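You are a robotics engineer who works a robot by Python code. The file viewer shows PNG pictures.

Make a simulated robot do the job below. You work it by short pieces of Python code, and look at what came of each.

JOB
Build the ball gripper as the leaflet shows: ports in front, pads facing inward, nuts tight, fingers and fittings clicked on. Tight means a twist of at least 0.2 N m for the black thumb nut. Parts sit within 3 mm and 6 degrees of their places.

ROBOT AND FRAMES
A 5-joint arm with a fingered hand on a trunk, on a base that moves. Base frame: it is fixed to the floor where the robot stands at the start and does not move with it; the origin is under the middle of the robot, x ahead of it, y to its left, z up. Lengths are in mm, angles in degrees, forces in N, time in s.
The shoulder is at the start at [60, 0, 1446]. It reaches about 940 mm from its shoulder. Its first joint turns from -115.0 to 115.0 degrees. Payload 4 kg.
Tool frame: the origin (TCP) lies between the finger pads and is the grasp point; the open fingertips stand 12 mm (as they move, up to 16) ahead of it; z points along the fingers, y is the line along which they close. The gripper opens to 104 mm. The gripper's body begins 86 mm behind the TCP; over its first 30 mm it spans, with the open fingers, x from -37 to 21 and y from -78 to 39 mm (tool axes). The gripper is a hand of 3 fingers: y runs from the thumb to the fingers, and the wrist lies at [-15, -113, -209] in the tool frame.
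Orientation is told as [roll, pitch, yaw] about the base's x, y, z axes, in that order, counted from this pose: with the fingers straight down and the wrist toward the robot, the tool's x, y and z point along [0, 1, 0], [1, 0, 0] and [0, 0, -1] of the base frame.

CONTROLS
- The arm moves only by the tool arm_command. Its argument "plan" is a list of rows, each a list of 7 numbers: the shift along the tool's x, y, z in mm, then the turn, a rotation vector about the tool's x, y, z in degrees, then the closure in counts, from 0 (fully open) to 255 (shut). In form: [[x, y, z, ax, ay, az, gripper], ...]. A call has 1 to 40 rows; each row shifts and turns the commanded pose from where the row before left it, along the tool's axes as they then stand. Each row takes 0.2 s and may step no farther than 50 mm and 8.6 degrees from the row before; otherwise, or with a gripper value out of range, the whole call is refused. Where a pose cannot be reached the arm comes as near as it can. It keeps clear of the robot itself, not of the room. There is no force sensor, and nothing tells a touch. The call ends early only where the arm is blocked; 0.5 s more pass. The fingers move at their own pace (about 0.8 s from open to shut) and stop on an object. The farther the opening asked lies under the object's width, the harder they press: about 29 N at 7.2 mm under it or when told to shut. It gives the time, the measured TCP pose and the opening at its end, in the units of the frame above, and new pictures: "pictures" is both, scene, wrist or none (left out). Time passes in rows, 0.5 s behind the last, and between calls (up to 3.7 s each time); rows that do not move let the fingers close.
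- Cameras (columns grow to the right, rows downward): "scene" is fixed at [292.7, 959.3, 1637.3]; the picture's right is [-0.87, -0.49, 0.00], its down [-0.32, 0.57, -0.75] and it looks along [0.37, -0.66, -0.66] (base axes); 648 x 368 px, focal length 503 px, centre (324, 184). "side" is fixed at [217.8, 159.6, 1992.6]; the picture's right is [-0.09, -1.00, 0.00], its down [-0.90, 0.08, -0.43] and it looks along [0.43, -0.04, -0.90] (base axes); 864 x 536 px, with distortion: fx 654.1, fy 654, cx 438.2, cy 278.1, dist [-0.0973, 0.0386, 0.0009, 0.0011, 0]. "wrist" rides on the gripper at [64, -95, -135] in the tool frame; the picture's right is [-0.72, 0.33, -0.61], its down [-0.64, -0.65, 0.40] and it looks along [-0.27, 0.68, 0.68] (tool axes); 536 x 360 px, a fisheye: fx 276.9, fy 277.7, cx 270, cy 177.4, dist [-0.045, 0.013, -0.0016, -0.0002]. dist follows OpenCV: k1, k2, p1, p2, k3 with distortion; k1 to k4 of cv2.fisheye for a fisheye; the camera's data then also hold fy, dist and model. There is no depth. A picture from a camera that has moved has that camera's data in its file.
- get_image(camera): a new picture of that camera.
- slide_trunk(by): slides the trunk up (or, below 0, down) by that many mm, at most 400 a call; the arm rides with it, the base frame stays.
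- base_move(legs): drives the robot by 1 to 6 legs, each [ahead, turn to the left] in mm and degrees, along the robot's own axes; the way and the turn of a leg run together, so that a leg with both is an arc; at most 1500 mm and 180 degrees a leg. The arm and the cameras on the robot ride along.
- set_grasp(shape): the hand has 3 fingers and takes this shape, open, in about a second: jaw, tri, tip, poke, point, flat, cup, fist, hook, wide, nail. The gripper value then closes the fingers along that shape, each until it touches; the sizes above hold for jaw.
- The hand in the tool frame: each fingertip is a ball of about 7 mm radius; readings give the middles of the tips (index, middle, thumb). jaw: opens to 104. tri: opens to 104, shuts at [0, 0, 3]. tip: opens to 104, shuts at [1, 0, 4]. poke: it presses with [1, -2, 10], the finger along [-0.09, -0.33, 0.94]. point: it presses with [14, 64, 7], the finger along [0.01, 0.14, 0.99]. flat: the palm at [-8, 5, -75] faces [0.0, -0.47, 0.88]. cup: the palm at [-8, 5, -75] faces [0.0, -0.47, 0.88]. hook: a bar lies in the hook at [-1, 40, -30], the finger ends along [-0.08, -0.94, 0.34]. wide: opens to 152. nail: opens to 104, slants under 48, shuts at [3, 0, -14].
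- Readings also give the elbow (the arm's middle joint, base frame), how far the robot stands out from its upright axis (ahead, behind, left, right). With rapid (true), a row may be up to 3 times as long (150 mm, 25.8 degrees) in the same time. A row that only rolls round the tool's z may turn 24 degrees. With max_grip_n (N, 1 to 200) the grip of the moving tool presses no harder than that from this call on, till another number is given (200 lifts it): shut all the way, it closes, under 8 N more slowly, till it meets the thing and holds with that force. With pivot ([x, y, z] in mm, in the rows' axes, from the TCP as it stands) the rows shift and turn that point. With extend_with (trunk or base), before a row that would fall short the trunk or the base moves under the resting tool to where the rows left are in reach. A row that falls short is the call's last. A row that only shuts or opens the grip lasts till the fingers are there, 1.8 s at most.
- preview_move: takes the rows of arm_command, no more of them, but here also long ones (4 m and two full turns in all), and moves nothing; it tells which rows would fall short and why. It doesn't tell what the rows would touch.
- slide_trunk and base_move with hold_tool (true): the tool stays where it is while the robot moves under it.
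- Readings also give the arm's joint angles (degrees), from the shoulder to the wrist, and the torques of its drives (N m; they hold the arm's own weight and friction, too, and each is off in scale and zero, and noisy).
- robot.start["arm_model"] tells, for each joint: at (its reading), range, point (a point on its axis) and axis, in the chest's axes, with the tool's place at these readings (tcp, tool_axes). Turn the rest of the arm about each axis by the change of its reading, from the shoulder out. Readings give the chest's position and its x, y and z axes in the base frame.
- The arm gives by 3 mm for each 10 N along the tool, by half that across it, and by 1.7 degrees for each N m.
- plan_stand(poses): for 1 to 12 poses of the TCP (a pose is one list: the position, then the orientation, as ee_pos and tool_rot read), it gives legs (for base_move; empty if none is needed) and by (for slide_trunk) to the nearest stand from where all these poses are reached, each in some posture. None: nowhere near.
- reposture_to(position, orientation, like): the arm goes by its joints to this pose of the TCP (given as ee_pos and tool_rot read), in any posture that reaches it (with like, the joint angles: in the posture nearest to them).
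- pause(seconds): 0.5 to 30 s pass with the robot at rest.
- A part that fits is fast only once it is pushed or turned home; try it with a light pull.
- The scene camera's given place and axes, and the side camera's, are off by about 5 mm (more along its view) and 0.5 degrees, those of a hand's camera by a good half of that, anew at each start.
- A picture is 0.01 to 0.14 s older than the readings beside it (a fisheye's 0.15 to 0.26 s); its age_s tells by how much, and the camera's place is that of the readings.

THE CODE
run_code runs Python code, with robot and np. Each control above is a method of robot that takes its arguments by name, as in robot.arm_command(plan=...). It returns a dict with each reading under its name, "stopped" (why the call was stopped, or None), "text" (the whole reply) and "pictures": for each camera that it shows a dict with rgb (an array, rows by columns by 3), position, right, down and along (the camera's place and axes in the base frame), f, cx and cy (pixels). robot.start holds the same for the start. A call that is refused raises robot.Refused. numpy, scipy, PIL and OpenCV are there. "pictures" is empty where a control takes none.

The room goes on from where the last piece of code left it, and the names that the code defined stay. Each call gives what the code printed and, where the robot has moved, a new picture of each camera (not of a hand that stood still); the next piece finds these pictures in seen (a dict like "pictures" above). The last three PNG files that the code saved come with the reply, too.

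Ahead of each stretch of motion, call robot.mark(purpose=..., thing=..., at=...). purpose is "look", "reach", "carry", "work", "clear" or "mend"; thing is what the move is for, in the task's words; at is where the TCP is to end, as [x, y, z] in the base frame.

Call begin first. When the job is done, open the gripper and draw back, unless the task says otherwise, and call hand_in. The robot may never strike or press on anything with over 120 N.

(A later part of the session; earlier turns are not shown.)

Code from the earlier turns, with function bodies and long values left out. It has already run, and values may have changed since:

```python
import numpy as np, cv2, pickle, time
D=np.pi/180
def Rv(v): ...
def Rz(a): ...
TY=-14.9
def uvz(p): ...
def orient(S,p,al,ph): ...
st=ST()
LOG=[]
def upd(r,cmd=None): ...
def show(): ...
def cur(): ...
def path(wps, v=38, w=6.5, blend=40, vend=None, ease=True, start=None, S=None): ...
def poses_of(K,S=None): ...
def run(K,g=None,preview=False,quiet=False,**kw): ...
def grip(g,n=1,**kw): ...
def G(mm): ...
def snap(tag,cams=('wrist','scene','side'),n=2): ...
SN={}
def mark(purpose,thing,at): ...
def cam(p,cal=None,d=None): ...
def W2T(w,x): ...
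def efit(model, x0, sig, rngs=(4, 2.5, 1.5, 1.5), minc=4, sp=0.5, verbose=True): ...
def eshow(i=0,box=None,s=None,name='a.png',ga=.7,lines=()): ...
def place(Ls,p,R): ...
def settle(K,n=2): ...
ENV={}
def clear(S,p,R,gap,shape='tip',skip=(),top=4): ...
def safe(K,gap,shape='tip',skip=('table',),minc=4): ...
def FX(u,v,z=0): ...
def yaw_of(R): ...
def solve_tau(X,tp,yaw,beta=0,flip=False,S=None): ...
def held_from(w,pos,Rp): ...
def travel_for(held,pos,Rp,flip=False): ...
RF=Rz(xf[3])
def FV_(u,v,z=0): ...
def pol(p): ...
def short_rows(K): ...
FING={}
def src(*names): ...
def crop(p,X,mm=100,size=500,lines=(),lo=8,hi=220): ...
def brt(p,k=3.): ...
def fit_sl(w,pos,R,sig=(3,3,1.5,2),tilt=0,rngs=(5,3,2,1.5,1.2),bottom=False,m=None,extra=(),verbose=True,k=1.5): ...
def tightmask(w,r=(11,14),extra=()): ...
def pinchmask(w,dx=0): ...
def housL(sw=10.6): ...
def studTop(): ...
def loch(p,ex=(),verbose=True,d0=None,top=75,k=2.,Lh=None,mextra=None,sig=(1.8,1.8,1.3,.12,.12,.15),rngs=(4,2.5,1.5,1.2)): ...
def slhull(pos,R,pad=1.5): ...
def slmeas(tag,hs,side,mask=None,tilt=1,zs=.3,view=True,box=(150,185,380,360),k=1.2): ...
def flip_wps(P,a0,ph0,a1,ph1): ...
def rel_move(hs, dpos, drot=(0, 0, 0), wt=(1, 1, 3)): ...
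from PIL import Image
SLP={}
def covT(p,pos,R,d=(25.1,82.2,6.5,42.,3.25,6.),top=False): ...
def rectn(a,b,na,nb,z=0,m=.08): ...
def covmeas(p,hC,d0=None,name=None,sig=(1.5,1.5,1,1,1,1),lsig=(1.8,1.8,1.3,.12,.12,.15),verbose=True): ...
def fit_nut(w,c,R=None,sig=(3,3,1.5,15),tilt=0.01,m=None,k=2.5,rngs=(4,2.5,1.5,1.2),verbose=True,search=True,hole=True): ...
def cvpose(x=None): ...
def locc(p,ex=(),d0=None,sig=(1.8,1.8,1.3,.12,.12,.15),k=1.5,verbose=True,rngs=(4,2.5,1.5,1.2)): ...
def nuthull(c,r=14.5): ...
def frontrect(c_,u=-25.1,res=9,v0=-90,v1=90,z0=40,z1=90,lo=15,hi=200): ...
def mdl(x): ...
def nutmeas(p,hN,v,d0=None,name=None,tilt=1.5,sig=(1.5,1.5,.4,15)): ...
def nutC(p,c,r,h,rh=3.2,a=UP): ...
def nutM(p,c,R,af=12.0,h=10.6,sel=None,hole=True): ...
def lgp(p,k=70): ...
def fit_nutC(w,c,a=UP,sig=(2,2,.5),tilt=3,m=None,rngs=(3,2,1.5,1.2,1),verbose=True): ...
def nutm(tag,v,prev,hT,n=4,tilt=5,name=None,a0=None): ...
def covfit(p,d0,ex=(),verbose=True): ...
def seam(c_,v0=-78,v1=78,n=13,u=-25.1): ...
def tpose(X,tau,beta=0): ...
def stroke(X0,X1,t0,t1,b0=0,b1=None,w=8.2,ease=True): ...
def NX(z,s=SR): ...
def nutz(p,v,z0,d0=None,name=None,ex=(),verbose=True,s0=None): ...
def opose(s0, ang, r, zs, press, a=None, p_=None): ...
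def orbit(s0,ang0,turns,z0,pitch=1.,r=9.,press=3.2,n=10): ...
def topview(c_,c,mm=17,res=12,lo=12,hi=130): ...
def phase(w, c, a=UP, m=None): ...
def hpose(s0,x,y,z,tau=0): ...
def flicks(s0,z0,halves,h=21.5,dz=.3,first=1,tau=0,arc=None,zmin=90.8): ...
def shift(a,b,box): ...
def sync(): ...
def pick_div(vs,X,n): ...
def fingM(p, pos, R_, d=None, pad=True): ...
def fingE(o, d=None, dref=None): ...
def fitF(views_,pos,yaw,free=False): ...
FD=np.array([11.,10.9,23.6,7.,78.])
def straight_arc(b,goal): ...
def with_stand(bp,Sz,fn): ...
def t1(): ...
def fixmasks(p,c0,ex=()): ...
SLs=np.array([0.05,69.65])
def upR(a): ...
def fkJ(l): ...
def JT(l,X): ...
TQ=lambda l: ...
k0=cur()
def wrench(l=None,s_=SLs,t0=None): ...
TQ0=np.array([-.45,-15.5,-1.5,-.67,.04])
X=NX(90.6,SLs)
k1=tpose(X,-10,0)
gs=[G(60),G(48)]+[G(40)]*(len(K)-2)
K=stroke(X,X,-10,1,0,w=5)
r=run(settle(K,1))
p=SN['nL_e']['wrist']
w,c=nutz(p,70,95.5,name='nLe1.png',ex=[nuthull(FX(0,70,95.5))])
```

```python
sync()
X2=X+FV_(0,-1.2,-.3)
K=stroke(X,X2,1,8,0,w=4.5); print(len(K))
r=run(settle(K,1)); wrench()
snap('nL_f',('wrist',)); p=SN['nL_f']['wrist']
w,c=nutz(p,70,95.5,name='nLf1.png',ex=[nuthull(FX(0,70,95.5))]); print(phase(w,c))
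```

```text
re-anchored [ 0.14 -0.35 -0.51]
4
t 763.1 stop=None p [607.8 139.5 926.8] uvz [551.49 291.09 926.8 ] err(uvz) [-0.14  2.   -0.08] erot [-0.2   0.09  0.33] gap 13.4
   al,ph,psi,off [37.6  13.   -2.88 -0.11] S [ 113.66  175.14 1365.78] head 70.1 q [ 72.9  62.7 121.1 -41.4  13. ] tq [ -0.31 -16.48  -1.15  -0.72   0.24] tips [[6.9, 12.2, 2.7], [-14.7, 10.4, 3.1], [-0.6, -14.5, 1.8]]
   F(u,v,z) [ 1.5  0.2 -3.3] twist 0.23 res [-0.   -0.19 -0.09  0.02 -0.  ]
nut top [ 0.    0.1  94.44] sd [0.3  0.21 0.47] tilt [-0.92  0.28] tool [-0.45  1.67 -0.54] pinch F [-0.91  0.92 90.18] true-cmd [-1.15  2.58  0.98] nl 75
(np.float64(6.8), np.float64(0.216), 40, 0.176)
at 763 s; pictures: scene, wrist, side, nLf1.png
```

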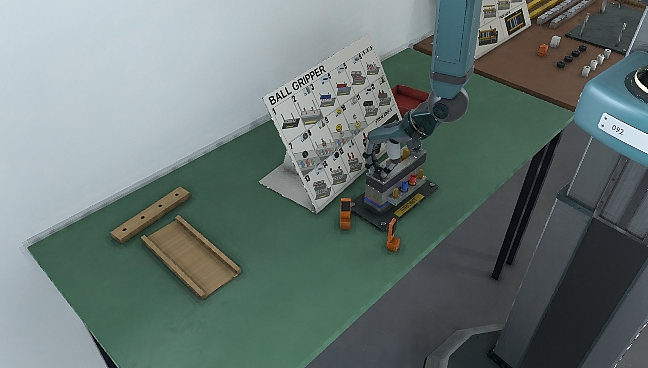

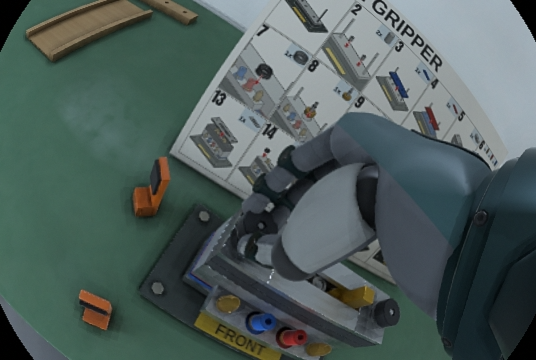

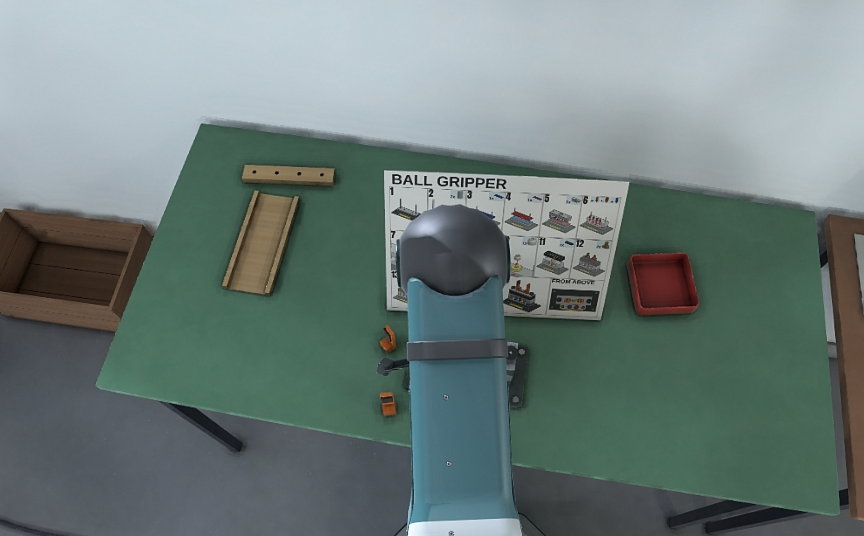

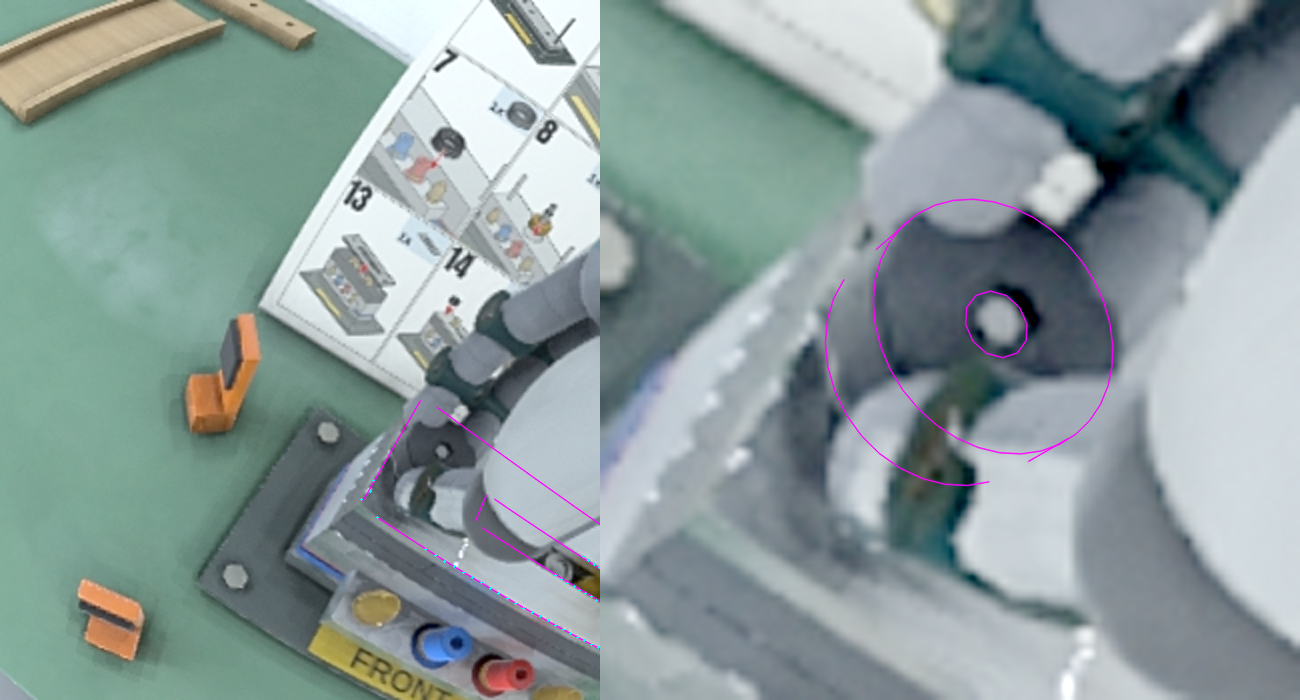

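```python
src('fingE','fitF','efit','eshow','cam','crop','place','solve_place','travel_for','aim','goal_for','solve_tau','fit_held','held_from','pathclear','held_spheres','PO','pol','orient','decomp')
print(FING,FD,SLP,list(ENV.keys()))
```

```text
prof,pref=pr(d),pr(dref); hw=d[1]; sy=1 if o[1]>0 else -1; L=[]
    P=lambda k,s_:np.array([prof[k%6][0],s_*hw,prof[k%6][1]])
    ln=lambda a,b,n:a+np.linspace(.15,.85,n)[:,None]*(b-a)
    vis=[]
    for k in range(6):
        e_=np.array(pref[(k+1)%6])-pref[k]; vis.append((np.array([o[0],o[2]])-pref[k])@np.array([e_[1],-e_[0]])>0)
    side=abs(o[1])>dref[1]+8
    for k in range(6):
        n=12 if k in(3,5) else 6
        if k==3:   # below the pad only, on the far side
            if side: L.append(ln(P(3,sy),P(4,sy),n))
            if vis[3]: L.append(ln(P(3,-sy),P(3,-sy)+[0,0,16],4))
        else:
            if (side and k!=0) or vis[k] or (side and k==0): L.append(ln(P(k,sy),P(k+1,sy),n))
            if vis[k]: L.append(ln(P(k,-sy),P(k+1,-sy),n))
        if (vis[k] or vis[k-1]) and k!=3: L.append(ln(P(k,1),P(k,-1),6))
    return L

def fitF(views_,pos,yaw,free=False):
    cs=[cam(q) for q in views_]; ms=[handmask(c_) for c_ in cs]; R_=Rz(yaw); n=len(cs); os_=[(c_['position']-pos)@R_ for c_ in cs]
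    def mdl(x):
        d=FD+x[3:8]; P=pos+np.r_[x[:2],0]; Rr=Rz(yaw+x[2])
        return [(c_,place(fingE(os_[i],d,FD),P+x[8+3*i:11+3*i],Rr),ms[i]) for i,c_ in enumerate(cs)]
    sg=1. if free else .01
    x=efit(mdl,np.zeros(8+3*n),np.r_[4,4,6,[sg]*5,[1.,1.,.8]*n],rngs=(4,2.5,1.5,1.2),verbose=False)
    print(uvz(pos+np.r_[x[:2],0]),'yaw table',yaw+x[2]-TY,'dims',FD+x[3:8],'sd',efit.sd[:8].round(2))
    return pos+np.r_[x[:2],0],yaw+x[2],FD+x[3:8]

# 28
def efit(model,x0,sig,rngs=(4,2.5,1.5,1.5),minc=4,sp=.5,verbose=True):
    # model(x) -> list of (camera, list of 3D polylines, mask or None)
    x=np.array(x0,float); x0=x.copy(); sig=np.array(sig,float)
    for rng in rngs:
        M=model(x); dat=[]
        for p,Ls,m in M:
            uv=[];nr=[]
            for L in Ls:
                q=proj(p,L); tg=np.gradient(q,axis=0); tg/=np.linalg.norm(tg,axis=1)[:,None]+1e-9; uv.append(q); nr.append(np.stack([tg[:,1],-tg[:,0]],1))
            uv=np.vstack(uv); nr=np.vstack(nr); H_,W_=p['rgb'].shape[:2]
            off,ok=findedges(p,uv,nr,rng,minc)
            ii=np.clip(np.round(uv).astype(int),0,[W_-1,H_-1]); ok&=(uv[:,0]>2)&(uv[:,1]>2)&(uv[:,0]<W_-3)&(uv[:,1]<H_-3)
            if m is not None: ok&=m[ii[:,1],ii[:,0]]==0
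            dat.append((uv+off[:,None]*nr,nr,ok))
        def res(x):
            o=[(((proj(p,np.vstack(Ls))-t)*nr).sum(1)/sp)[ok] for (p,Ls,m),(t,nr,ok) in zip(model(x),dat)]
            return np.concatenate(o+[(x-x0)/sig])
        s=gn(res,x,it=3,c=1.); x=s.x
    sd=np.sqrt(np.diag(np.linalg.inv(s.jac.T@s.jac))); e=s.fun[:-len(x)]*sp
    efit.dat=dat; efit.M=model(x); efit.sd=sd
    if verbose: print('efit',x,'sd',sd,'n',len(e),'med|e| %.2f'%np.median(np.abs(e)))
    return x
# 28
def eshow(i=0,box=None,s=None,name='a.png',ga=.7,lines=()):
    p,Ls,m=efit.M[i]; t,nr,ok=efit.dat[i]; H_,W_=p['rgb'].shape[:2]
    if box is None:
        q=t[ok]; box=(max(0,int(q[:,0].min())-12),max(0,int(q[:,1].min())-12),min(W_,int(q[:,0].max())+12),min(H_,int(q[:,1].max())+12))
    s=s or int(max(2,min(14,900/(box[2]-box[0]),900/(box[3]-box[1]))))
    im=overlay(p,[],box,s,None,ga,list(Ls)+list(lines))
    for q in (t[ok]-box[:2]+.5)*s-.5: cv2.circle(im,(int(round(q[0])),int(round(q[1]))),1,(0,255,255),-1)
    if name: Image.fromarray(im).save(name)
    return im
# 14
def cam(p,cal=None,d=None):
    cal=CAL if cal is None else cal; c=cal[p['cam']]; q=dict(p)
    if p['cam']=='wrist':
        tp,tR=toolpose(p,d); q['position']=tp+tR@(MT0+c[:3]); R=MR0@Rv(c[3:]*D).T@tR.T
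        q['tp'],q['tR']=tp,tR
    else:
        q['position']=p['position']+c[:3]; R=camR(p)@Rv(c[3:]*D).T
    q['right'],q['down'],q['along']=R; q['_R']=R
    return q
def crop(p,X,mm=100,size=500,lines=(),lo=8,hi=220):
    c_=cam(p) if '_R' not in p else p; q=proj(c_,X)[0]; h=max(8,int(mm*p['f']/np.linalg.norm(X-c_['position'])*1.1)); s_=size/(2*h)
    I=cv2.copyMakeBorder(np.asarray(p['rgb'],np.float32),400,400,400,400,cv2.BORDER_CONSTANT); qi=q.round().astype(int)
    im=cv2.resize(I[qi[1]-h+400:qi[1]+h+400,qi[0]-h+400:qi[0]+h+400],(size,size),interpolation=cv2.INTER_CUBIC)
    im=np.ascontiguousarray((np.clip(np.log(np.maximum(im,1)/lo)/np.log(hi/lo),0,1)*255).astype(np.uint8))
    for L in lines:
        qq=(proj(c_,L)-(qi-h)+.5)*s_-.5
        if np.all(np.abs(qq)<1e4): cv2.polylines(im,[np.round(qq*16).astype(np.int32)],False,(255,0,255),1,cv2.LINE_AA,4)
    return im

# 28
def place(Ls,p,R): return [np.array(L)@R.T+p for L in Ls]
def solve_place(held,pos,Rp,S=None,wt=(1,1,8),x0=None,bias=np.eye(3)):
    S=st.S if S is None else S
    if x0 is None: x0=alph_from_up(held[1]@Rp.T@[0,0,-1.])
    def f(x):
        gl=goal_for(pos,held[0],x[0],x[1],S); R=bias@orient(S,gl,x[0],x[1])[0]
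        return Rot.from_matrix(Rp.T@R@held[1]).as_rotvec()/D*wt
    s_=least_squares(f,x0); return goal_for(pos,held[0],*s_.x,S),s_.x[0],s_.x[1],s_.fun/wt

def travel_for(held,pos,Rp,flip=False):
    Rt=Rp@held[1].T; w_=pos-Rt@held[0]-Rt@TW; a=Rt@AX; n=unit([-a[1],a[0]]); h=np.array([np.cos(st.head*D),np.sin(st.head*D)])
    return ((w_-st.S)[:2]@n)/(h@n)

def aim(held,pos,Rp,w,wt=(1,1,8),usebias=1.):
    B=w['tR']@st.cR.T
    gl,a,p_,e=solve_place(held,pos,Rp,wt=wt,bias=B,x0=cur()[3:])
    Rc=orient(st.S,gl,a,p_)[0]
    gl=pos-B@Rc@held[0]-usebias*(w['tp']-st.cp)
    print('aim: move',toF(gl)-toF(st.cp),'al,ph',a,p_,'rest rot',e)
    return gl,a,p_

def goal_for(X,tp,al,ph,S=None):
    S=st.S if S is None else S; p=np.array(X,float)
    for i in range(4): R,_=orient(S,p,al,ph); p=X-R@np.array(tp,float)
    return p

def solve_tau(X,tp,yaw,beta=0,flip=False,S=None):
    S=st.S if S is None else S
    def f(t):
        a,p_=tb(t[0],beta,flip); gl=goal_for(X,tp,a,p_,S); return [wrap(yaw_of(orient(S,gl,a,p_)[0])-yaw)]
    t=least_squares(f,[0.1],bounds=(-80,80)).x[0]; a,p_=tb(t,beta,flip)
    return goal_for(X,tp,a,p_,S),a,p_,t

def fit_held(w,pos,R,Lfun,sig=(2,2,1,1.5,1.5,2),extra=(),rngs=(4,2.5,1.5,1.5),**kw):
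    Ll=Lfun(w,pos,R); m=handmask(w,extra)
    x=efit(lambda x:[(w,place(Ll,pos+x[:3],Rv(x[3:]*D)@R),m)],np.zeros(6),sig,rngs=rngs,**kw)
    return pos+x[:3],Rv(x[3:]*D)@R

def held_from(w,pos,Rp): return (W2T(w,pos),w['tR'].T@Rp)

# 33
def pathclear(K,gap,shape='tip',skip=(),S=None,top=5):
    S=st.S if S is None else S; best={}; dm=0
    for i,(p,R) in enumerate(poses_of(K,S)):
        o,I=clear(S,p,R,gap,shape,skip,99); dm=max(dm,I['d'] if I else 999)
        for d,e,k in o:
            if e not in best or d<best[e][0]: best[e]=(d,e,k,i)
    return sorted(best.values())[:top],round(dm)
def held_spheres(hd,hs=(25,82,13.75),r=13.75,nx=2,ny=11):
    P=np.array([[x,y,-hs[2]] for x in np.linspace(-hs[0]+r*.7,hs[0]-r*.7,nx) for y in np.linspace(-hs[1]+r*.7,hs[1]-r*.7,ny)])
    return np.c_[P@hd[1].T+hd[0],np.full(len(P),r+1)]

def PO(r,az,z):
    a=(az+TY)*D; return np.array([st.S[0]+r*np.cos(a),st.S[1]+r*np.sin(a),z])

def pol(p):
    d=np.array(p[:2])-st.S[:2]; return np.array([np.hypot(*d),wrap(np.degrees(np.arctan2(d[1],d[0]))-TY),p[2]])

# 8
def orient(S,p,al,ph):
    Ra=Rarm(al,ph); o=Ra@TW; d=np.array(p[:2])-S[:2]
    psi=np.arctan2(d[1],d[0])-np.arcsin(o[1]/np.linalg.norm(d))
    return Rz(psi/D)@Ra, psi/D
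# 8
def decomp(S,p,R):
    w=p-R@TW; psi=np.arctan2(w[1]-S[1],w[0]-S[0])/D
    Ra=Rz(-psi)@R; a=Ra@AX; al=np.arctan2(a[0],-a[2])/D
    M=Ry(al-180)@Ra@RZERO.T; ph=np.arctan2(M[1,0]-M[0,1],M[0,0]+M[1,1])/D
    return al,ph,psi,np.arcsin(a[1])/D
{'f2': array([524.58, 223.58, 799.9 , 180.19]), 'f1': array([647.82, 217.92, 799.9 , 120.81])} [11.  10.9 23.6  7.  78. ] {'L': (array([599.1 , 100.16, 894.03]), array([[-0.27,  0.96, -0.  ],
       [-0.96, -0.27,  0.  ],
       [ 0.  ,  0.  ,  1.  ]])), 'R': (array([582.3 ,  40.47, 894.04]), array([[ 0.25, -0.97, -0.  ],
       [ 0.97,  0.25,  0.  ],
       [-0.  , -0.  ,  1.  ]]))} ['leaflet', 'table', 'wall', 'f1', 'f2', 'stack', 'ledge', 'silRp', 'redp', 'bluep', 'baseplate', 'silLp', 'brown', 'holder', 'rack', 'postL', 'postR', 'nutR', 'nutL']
at 763 s; pictures: none, as the robot has not moved
```

```python
vs=[SN[t]['wrist'] for t in ('nL_a','nL_c','nL_d','nL_f')]
ims=[]
FN={}
for k in ('f1','f2'):
    pos,yaw,dd=fitF(vs,FING[k][:3],FING[k][3],free=True); 
    ims.append(np.hstack([crop(efit.M[i][0],pos+[0,0,38],48,450,lines=efit.M[i][1],lo=10,hi=200) for i in (0,1,3)]))
    pos,yaw,dd=fitF(vs,FING[k][:3],FING[k][3]); FN[k]=np.r_[pos,yaw]
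Image.fromarray(np.vstack(ims)).save('fg_a1.png')
src('fingE','rectn','frontrect','clear')
```

```text
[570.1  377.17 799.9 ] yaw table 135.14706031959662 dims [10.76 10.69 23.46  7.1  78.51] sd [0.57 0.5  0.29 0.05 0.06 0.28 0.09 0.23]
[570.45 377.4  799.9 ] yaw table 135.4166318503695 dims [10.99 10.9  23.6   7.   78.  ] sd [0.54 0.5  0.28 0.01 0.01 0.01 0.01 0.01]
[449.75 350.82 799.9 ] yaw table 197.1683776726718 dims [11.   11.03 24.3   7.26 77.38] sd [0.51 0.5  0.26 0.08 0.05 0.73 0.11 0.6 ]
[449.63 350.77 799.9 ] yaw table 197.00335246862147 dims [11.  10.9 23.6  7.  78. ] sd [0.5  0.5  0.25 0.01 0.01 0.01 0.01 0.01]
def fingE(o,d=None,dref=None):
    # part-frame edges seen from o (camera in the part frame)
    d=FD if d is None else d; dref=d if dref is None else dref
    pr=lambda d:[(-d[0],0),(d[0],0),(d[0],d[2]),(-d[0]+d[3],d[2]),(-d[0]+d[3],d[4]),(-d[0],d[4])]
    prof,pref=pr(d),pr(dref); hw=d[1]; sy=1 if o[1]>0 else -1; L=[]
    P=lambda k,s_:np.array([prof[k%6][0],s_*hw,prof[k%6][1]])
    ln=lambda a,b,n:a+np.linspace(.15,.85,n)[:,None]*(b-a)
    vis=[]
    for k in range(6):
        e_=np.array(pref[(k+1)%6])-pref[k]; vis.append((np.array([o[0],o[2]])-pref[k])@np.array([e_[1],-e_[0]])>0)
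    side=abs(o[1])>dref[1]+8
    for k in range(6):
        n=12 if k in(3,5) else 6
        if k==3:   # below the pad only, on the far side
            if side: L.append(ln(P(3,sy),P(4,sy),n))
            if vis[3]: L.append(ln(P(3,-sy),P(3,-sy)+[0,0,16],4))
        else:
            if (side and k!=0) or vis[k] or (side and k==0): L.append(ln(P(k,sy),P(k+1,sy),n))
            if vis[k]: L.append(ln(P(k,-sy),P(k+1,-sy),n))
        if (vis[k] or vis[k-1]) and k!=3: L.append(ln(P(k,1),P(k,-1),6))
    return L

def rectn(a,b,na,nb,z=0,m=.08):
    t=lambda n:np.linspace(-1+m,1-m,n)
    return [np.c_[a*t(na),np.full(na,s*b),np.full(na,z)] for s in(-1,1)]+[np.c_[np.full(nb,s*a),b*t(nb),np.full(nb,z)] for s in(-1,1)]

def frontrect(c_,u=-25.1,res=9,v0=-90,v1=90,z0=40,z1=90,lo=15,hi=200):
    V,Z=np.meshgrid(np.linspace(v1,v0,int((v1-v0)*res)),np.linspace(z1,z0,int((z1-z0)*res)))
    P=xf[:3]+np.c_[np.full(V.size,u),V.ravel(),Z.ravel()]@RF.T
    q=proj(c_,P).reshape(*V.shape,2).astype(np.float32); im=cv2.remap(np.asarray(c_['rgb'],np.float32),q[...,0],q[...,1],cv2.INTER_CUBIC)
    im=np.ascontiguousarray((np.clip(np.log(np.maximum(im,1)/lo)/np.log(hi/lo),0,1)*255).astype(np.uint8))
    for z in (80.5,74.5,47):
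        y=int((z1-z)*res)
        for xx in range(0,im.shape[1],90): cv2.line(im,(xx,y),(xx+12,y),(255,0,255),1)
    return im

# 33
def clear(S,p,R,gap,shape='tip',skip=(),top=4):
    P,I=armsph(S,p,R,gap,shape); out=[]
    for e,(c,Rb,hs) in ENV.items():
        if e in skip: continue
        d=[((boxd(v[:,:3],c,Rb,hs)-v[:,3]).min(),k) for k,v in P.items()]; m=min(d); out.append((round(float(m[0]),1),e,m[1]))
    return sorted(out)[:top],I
at 763 s; pictures: fg_a1.png
```

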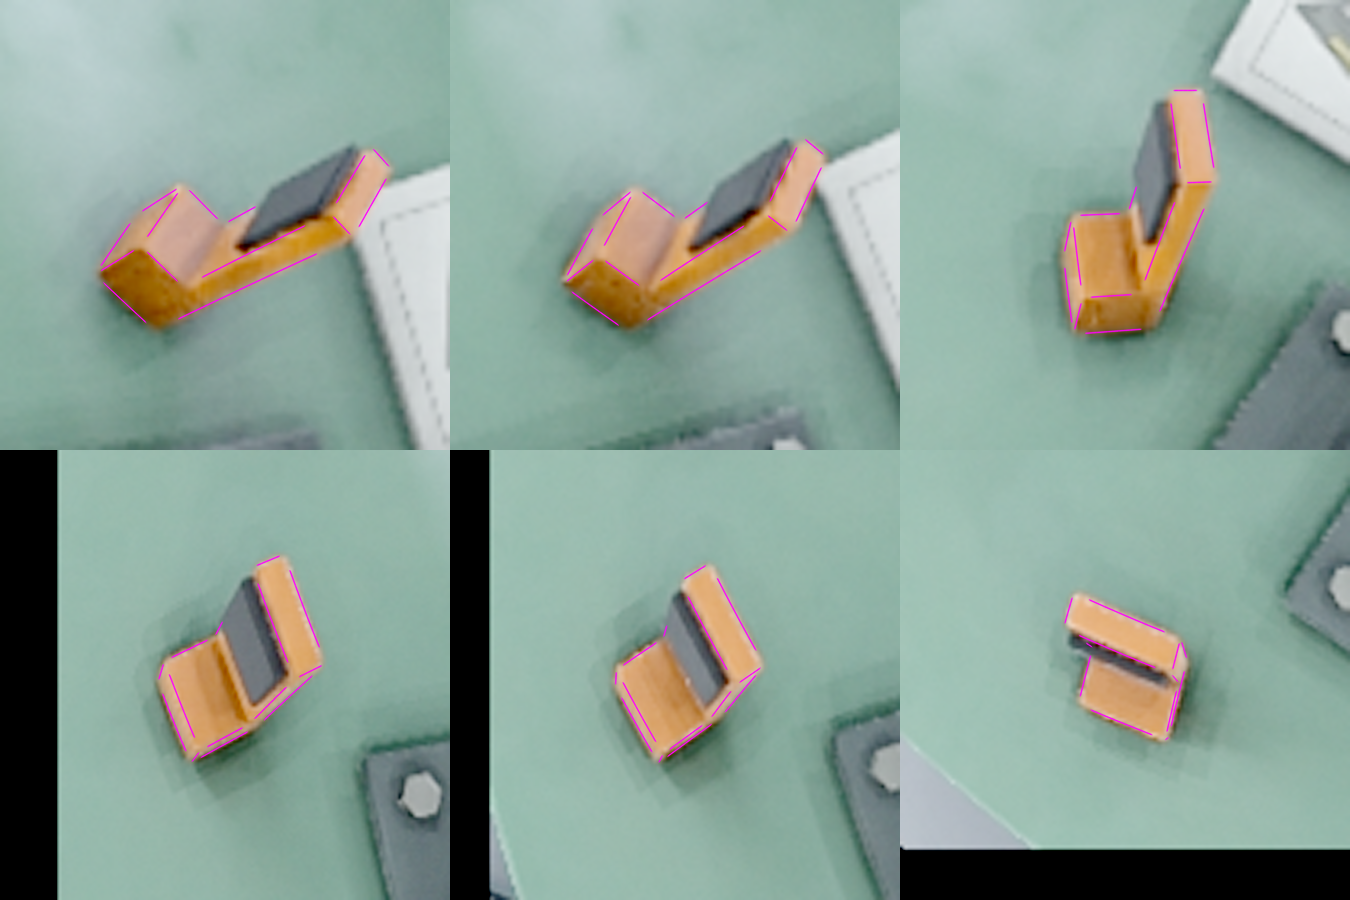

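```python
FING.update(FN)
src('yaw_of','armsph','drive','with_stand','basepose','base_path','leg_clear','mast_clear','drive_clear','trunk')
f1=FING['f1']; TP=np.array([-.3,.3,3.8])
Xg=f1[:3]+[0,0,15.5]
gl,a,p_,t=solve_tau(Xg,TP,f1[3]-90)
print(uvz(gl),a,p_,t,pol(gl), yaw_of(orient(st.S,gl,a,p_)[0])-TY)
Rg=orient(st.S,gl,a,p_)[0]; hd=(Rg.T@(f1[:3]-gl),Rg.T@Rz(f1[3])); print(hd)
print('travel',travel_for(hd,FX(.3,-32.3,82.5),Rz(TY+90)), yaw_of(RF)-TY, np.degrees(np.arctan2(RF[1,0],RF[0,0]))-TY)
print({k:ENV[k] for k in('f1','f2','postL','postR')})
```

```text
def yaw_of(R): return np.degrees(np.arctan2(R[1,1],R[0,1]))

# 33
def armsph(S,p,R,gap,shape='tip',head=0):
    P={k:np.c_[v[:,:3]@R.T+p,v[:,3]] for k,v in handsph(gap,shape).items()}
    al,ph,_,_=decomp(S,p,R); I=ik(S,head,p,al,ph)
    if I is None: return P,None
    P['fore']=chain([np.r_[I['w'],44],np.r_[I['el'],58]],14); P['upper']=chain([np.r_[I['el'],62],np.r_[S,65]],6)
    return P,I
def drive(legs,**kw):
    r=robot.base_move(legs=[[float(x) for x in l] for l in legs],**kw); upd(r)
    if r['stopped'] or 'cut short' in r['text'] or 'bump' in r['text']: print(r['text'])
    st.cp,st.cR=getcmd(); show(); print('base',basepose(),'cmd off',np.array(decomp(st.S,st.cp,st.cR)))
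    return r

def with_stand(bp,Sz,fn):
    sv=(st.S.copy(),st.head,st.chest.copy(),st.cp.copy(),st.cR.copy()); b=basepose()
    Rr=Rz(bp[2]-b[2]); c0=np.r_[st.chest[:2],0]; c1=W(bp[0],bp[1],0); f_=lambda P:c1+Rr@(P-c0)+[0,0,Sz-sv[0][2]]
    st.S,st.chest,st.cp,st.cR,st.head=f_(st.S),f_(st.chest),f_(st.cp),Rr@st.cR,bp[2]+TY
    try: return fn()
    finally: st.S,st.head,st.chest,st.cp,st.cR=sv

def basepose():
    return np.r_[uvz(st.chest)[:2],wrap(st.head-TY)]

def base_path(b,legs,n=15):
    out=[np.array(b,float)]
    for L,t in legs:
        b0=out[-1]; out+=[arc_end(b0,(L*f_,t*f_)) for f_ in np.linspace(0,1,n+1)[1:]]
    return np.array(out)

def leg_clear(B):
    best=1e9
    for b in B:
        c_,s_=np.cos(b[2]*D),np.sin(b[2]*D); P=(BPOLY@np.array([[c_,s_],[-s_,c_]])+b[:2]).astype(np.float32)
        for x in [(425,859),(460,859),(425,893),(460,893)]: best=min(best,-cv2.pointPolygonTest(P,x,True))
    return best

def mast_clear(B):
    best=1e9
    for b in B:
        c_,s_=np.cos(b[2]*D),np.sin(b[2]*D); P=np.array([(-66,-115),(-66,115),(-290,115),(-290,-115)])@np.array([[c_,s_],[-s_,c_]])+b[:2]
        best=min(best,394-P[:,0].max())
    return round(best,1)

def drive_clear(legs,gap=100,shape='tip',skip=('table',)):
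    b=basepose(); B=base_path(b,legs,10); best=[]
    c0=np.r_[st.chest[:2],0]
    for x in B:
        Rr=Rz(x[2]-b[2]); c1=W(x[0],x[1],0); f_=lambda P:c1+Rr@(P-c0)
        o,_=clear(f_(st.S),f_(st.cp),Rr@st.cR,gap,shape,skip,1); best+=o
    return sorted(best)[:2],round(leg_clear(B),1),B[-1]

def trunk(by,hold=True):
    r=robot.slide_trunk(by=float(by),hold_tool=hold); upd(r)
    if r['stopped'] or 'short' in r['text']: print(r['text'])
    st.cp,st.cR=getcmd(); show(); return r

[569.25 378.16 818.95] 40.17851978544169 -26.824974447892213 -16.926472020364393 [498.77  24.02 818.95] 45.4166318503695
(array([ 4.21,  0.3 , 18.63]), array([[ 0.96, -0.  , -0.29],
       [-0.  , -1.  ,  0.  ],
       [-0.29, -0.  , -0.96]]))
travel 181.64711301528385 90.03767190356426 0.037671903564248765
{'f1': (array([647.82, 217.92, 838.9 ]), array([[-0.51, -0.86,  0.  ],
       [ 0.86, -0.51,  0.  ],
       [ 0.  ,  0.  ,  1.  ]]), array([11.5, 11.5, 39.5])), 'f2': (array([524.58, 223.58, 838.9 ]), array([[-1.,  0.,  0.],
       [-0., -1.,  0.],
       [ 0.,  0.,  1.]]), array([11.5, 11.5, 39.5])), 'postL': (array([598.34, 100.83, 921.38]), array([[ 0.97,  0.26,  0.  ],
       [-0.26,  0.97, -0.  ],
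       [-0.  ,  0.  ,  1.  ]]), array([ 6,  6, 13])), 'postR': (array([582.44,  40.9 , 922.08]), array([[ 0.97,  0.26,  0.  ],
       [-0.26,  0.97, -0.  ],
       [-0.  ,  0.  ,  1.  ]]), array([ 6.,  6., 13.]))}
at 763 s; pictures: none, as the robot has not moved
```

```python
sync()
for k in('f1','f2'): ENV[k]=(FING[k][:3]+[0,0,39],Rz(FING[k][3]),np.array([11.5,11.5,39.5]))
Xg=f1[:3]+[0,0,14.8]-FV_(-.1,.3,0)-[0,0,.6]
gl,a,p_,t=solve_tau(Xg,TP,f1[3]-90)
k0=cur()
wps=[(k0[:3]+[0,0,32],k0[3],k0[4]),(gl+[0,0,128],a,p_),(gl,a,p_)]
K=path(wps,v=30,w=7,blend=[22,40])
print(np.array([np.r_[uvz(k[:3]),k[3:]] for k in K]).round(1))
print(safe(K,46,'tri',skip=('table','nutL'),minc=3), short_rows(K))
print([clear(st.S,p,R,46,'tri',(),2)[0] for p,R in poses_of(K)])
```

```text
[[551.6 289.1 939.7  37.7  13.1]
 [553.1 296.4 957.4  37.9   9.8]
 [555.4 307.8 956.1  38.3   4.7]
 [557.7 319.3 954.4  38.6  -0.5]
 [560.  330.9 952.7  38.9  -5.7]
 [562.3 342.5 950.9  39.2 -10.9]
 [564.6 354.1 949.2  39.5 -16.2]
 [566.9 365.8 946.2  39.9 -21.4]
 [569.  376.2 926.8  40.1 -26.1]
 [569.3 377.9 898.7  40.2 -26.9]
 [569.3 377.9 870.5  40.2 -26.9]
 [569.3 377.9 844.1  40.2 -26.9]
 [569.3 377.9 826.5  40.2 -26.9]
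 [569.3 377.9 817.6  40.2 -26.9]]
clear [(3.1, 'baseplate', 'thumb', 13), (10.1, 'f1', 'index', 10), (11.4, 'stack', 'middle', 0), (24.5, 'postL', 'middle', 0)] reach 509 n 14 OK (array([ 61.,  57.,  99., -41., -27.]), array([ 73.,  82., 124., -37.,  13.]))
True ([], 'every row is in reach')
[[(9.8, 'nutL', 'middle'), (11.4, 'stack', 'middle')], [(20.6, 'nutL', 'thumb'), (29.8, 'stack', 'middle')], [(17.6, 'nutL', 'thumb'), (28.1, 'stack', 'thumb')], [(15.5, 'nutL', 'thumb'), (26.9, 'stack', 'thumb')], [(16.6, 'nutL', 'thumb'), (27.9, 'stack', 'thumb')], [(20.9, 'nutL', 'thumb'), (31.0, 'stack', 'thumb')], [(27.5, 'nutL', 'thumb'), (35.8, 'stack', 'thumb')], [(35.1, 'nutL', 'thumb'), (41.4, 'stack', 'thumb')], [(37.2, 'f1', 'index'), (40.6, 'nutL', 'thumb')], [(14.7, 'f1', 'index'), (41.0, 'stack', 'thumb')], [(10.1, 'f1', 'index'), (41.0, 'stack', 'thumb')], [(10.1, 'f1', 'index'), (21.7, 'baseplate', 'thumb')], [(7.0, 'baseplate', 'thumb'), (10.1, 'f1', 'index')], [(3.1, 'baseplate', 'thumb'), (3.4, 'table', 'index')]]
at 763 s; pictures: scene, wrist, side
```

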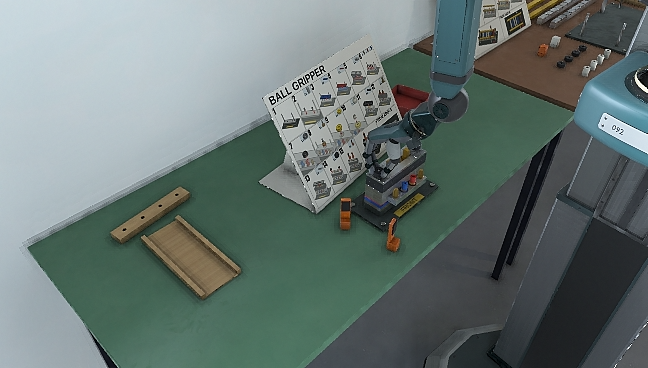

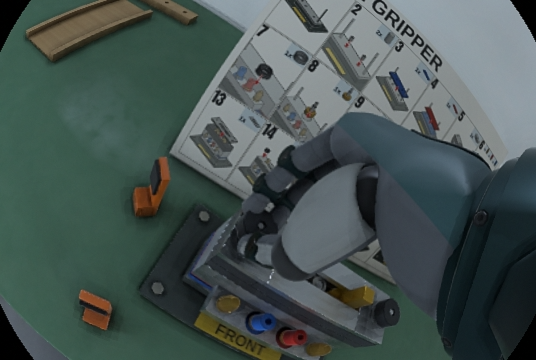

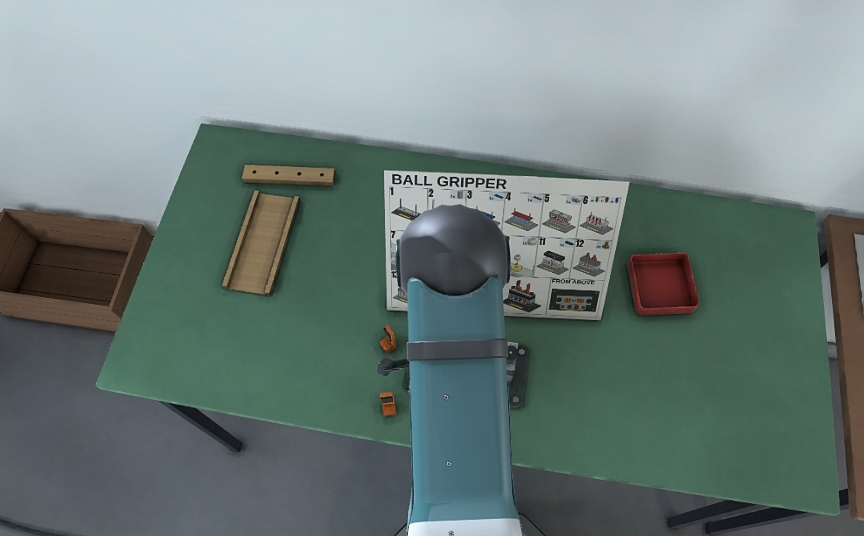

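```python
mark('clear','black thumb nut',K[1][:3])
K1=np.vstack([[k0]*2,K[:1]])
P_=poses_of(np.vstack([K1,K[1:]]))
mark('reach','orange finger',gl)
Kall=settle(np.vstack([K1,K[1:]]),1)
r=run(Kall,g=[G(42)]*3+[G(39)]*(len(Kall)-3))
snap('f1_a',('wrist','scene')); p=SN['f1_a']['wrist']
c_=cam(p); print('tool',uvz(c_['tp']))
pos,yaw,dd=fitF([p],f1[:3],f1[3])
Image.fromarray(np.hstack([crop(c_,f1[:3]+[0,0,30],55,700,lines=efit.M[0][1],lo=10,hi=200),crop(c_,FX(0,60,80),50,700,lo=10,hi=200)])).save('f1a1.png')
```

```text
t 767.6 stop=None p [649.  218.7 817.5] uvz [570.94 378.23 817.5 ] err(uvz) [ 1.6   0.36 -0.15] erot [ 0.04 -0.1  -0.02] gap 40.4
   al,ph,psi,off [ 40.3  -26.85   9.37  -0.02] S [ 113.48  174.68 1365.8 ] head 70.1 q [ 60.7  82.   98.3 -40.5 -26.8] tq [ -0.89 -16.59  -2.2   -0.56   0.09] tips [[8.8, 26.1, 4.2], [-9.1, 25.6, 3.9], [-0.7, -27.1, 3.2]]
tool [570.94 378.23 817.5 ]
[571.72 376.48 799.9 ] yaw table 135.72629035384603 dims [11.  10.9 23.6  7.  78. ] sd [1.21 0.99 0.78 0.01 0.01 0.01 0.01 0.01]
at 768 s; pictures: scene, wrist, side, f1a1.png
```

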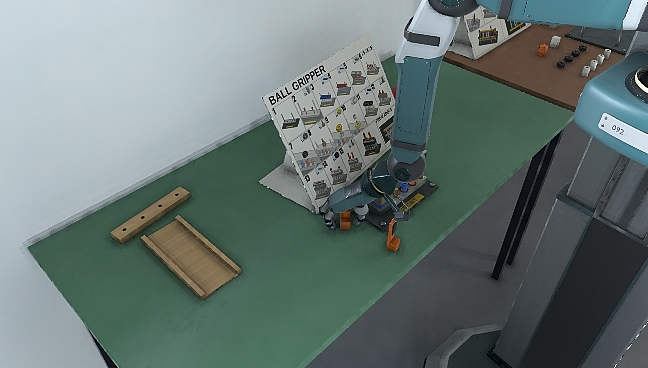

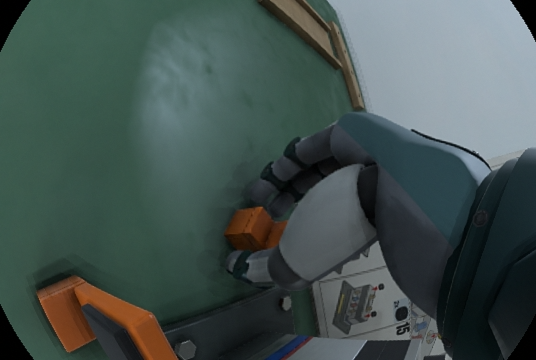

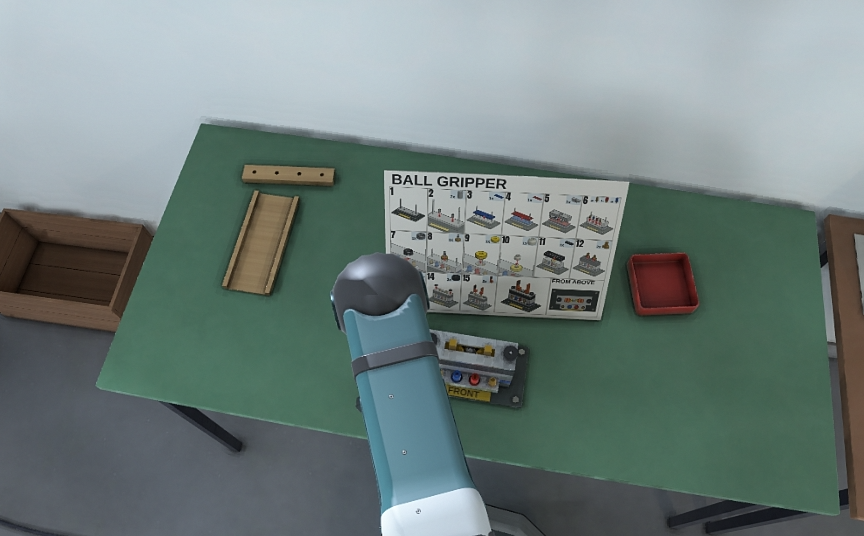

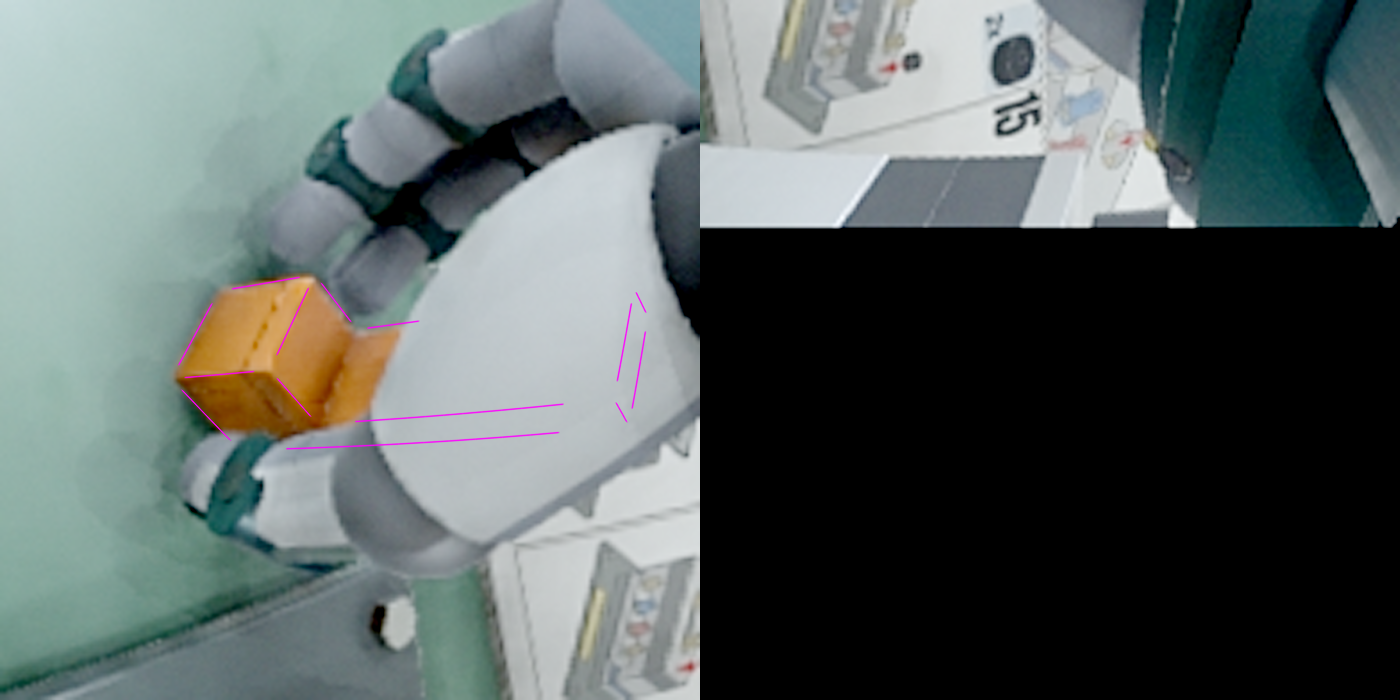

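```python
def fLf(w,pos,R):
    o=(w['position']-pos)@R; return fingE(o)
def fit_fing(w,pos,R,sig=(2,2,1.2,.3,.3,1),name=None,rngs=(4,2.5,1.5,1.2),k=1.5,m=None):
    Ll=fLf(w,pos,R); m=tightmask(w,r=(7,14)) if m is None else m; q=lgp(w)
    c0=np.array([0,0,12.]); C=pos+R@c0
    def mk_(x): R2=Rv(x[3:]*D)@R; return C+x[:3]-R2@c0,R2
    x=efit(lambda x:[(q,place(Ll,*mk_(x)),m)],np.zeros(6),sig,rngs=rngs,verbose=False,minc=2)
    P2,R2=mk_(x); h=held_from(w,P2,R2)
    print('block ctr tool',W2T(w,P2+R2@[0,0,14.8]),'x',x,'sd',efit.sd.round(2),'n',efit.dat[0][2].sum())
    if name: eshow(0,name=name,s=8,box=(200,170,310,290),ga=.6)
    return P2,R2
src('tightmask','handmask','lgp')
P2,R2=fit_fing(c_,f1[:3],Rz(f1[3]),name='f1a2.png')
```

```text
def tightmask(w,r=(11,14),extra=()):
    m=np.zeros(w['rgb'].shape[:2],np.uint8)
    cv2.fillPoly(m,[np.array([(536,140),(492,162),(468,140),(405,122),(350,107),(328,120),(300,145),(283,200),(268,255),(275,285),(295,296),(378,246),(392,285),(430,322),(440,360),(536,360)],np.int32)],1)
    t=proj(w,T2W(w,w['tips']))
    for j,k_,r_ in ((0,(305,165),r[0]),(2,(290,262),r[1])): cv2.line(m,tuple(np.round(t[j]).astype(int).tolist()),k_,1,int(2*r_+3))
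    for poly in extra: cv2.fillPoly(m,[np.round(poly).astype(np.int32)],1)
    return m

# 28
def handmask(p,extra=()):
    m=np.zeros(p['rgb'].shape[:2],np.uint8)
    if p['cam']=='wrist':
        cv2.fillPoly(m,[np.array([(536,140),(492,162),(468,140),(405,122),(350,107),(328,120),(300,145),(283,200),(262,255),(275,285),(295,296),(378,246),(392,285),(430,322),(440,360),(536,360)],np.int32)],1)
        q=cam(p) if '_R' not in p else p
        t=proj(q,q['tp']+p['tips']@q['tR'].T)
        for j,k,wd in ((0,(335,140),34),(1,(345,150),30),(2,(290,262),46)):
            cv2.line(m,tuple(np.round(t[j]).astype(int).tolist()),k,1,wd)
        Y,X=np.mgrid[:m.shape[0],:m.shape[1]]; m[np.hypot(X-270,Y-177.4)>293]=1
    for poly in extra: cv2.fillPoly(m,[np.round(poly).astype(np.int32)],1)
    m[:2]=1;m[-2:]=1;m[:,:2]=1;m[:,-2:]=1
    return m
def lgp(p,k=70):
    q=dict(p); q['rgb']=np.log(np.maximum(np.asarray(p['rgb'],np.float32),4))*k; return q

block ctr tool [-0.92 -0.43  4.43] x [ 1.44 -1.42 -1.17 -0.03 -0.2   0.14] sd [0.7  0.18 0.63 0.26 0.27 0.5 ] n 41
at 768 s; pictures: f1a2.png
```

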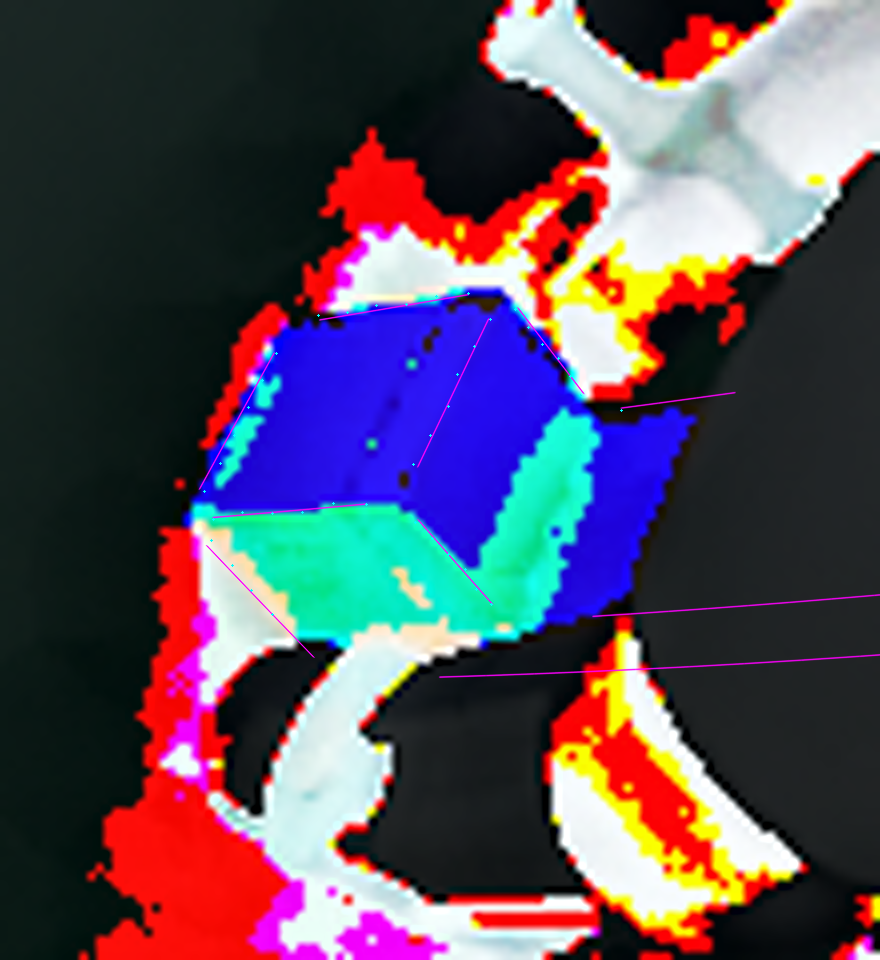

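```python
def blockE(o,d=None,n=16):
    d=FD if d is None else d; a,b,h,tb_=d[0],d[1],d[2],d[3]; sy=1 if o[1]>0 else -1
    ln=lambda p,q,n=n:np.array(p,float)+np.linspace(.1,.9,n)[:,None]*(np.array(q,float)-np.array(p,float))
    xi=-a+tb_; L=[]; sil=[]
    if o[0]>a:    # pad side in view
        L+=[ln((a,-b,0),(a,b,0)),ln((a,-sy*b,0),(a,-sy*b,h)),ln((a,-sy*b,h),(xi,-sy*b,h),10),ln((xi,-sy*b,h),(xi,-sy*b,h+14),8),ln((a,sy*b,0),(-a,sy*b,0))]; sil+=[1]*5
        L+=[ln((a,sy*b,0),(a,sy*b,h)),ln((a,-b,h),(a,b,h)),ln((a,sy*b,h),(xi,sy*b,h),10),ln((xi,-b,h),(xi,b,h)),ln((xi,sy*b,h),(xi,sy*b,d[4]),30)]; sil+=[0]*5
    else:         # blade's back in view
        L+=[ln((-a,-b,0),(-a,b,0)),ln((-a,-sy*b,0),(-a,-sy*b,d[4]),44),ln((a,sy*b,0),(-a,sy*b,0)),ln((a,sy*b,0),(a,sy*b,h))]; sil+=[1]*4
        L+=[ln((-a,sy*b,0),(-a,sy*b,d[4]),44)]; sil+=[0]
    return L,np.array(sil,bool)
def orng(w):
    q=dict(w); I=np.maximum(np.asarray(w['rgb'],np.float32),0); o=(I[...,0]-I[...,1]*.5-I[...,2]*.5); q['rgb']=np.repeat(o[...,None],3,2); return q
def fit_fing(w,pos,R,sig=(2,2,1.2,.3,.3,1),name=None,rngs=(4,2.5,1.5,1.2),m=None,dsig=.01,verbose=True):
    L,sil=blockE((w['position']-pos)@R); m=tightmask(w,r=(4,13)) if m is None else m; q1=orng(w); q2=brt(w,1.5); o=(w['position']-pos)@R
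    c0=np.array([0,0,14.8]); C=pos+R@c0
    def mk_(x): R2=Rv(x[3:6]*D)@R; return C+x[:3]-R2@c0,R2
    def mdl(x):
        L,_=blockE(o,FD+np.r_[x[6:9],0,0]); Lw=place(L,*mk_(x))
        return [(q1,[l for l,s_ in zip(Lw,sil) if s_],m),(q2,[l for l,s_ in zip(Lw,sil) if not s_],m)]
    x=efit(mdl,np.zeros(9),np.r_[sig,[dsig]*3],rngs=rngs,verbose=False,minc=2.5)
    P2,R2=mk_(x)
    if verbose: print('block ctr tool',W2T(w,P2+R2@c0),'x',x,'sd',efit.sd.round(2),'n',[d_[2].sum() for d_ in efit.dat])
    fit_fing.L=efit.M[0][1]+efit.M[1][1]
    if name:
        Image.fromarray(np.hstack([crop(w,P2+R2@[0,0,16],27,700,lines=fit_fing.L,lo=10,hi=180),crop(w,P2+R2@[0,0,16],27,700,lo=10,hi=180)])).save(name)
    return P2,R2
P2,R2=fit_fing(c_,f1[:3],Rz(f1[3]),name='f1a3.png')
P3,R3=fit_fing(c_,f1[:3],Rz(f1[3]),dsig=.6)
```

```text
block ctr tool [-1.08 -0.4   4.43] x [ 1.53 -1.53 -1.12 -0.05 -0.48 -0.14  0.   -0.   -0.  ] sd [0.44 0.12 0.4  0.22 0.24 0.32 0.01 0.01 0.01] n [np.int64(55), np.int64(58)]
block ctr tool [-1.21 -0.95  3.37] x [ 0.96 -1.65 -0.07  0.12  0.05  0.2   0.41 -0.15 -0.92] sd [0.99 0.28 0.96 0.22 0.27 0.36 0.1  0.11 0.22] n [np.int64(55), np.int64(58)]
at 768 s; pictures: f1a3.png
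```

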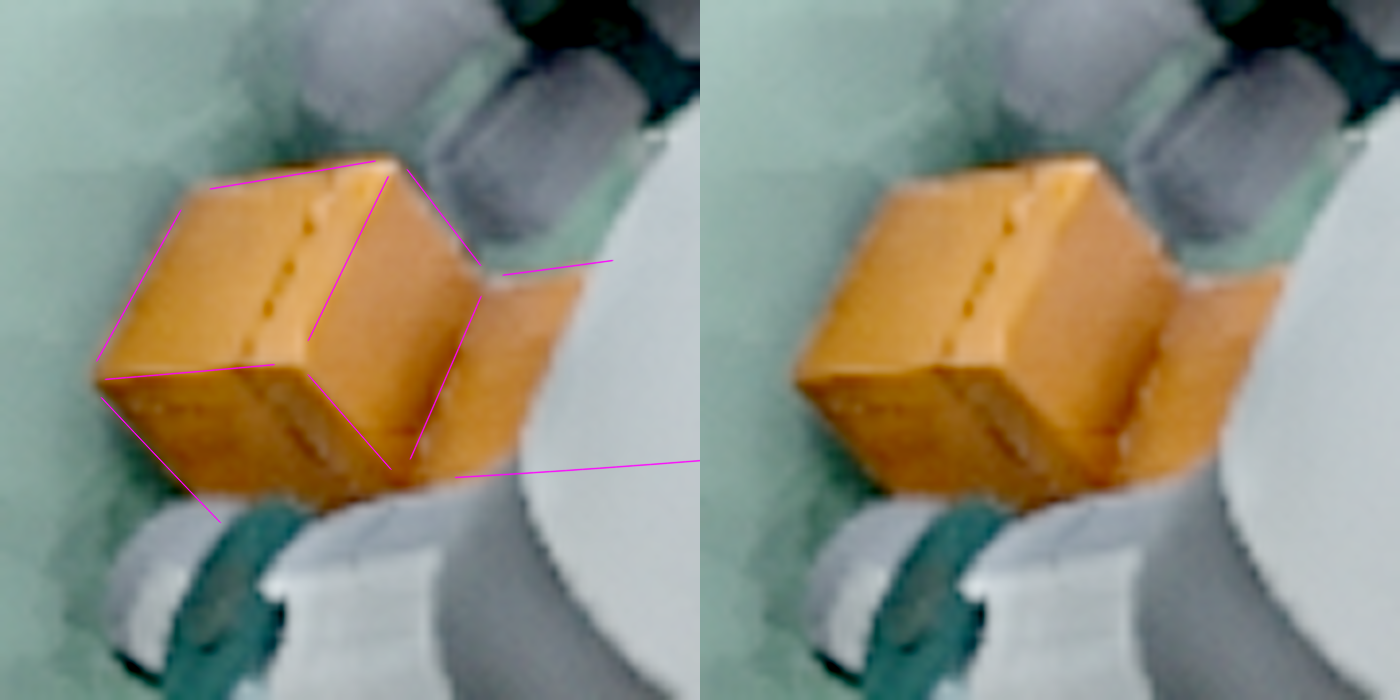

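```python
k=cur(); d=st.cR@np.array([-.8,-.55,0]); d[2]=0; k[:3]+=d
r=run(np.array([k,k]),g=[G(30),G(24)],quiet=True,max_grip_n=200)
r=grip(255)
snap('f1_b',('wrist',),n=3); p=SN['f1_b']['wrist']; c_=cam(p)
P2,R2=fit_fing(c_,P2,R2,sig=(1.5,1.5,1,.7,.7,2),name='f1b1.png')
```

```text
t 770.2 stop=None p [646.  218.2 817.6] uvz [568.17 376.97 817.6 ] err(uvz) [-1.33  0.04 -0.05] erot [-0.05 -0.04  0.08] gap 15.5
   al,ph,psi,off [ 40.21 -26.87   9.38  -0.05] S [ 113.55  174.8  1365.8 ] head 70.1 q [ 60.8  81.9  98.5 -40.6 -26.8] tq [ -0.4  -16.99  -2.02  -0.68   0.05] tips [[7.8, 15.7, 3.0], [-8.3, 16.2, 4.3], [0.6, -15.4, 2.2]]
block ctr tool [-1.38  2.99  6.51] x [ 0.37  0.45 -1.81 -0.48 -0.09 -1.64  0.   -0.   -0.  ] sd [0.5  0.13 0.44 0.34 0.44 0.39 0.01 0.01 0.01] n [np.int64(42), np.int64(44)]
at 770 s; pictures: scene, wrist, side, f1b1.png
```

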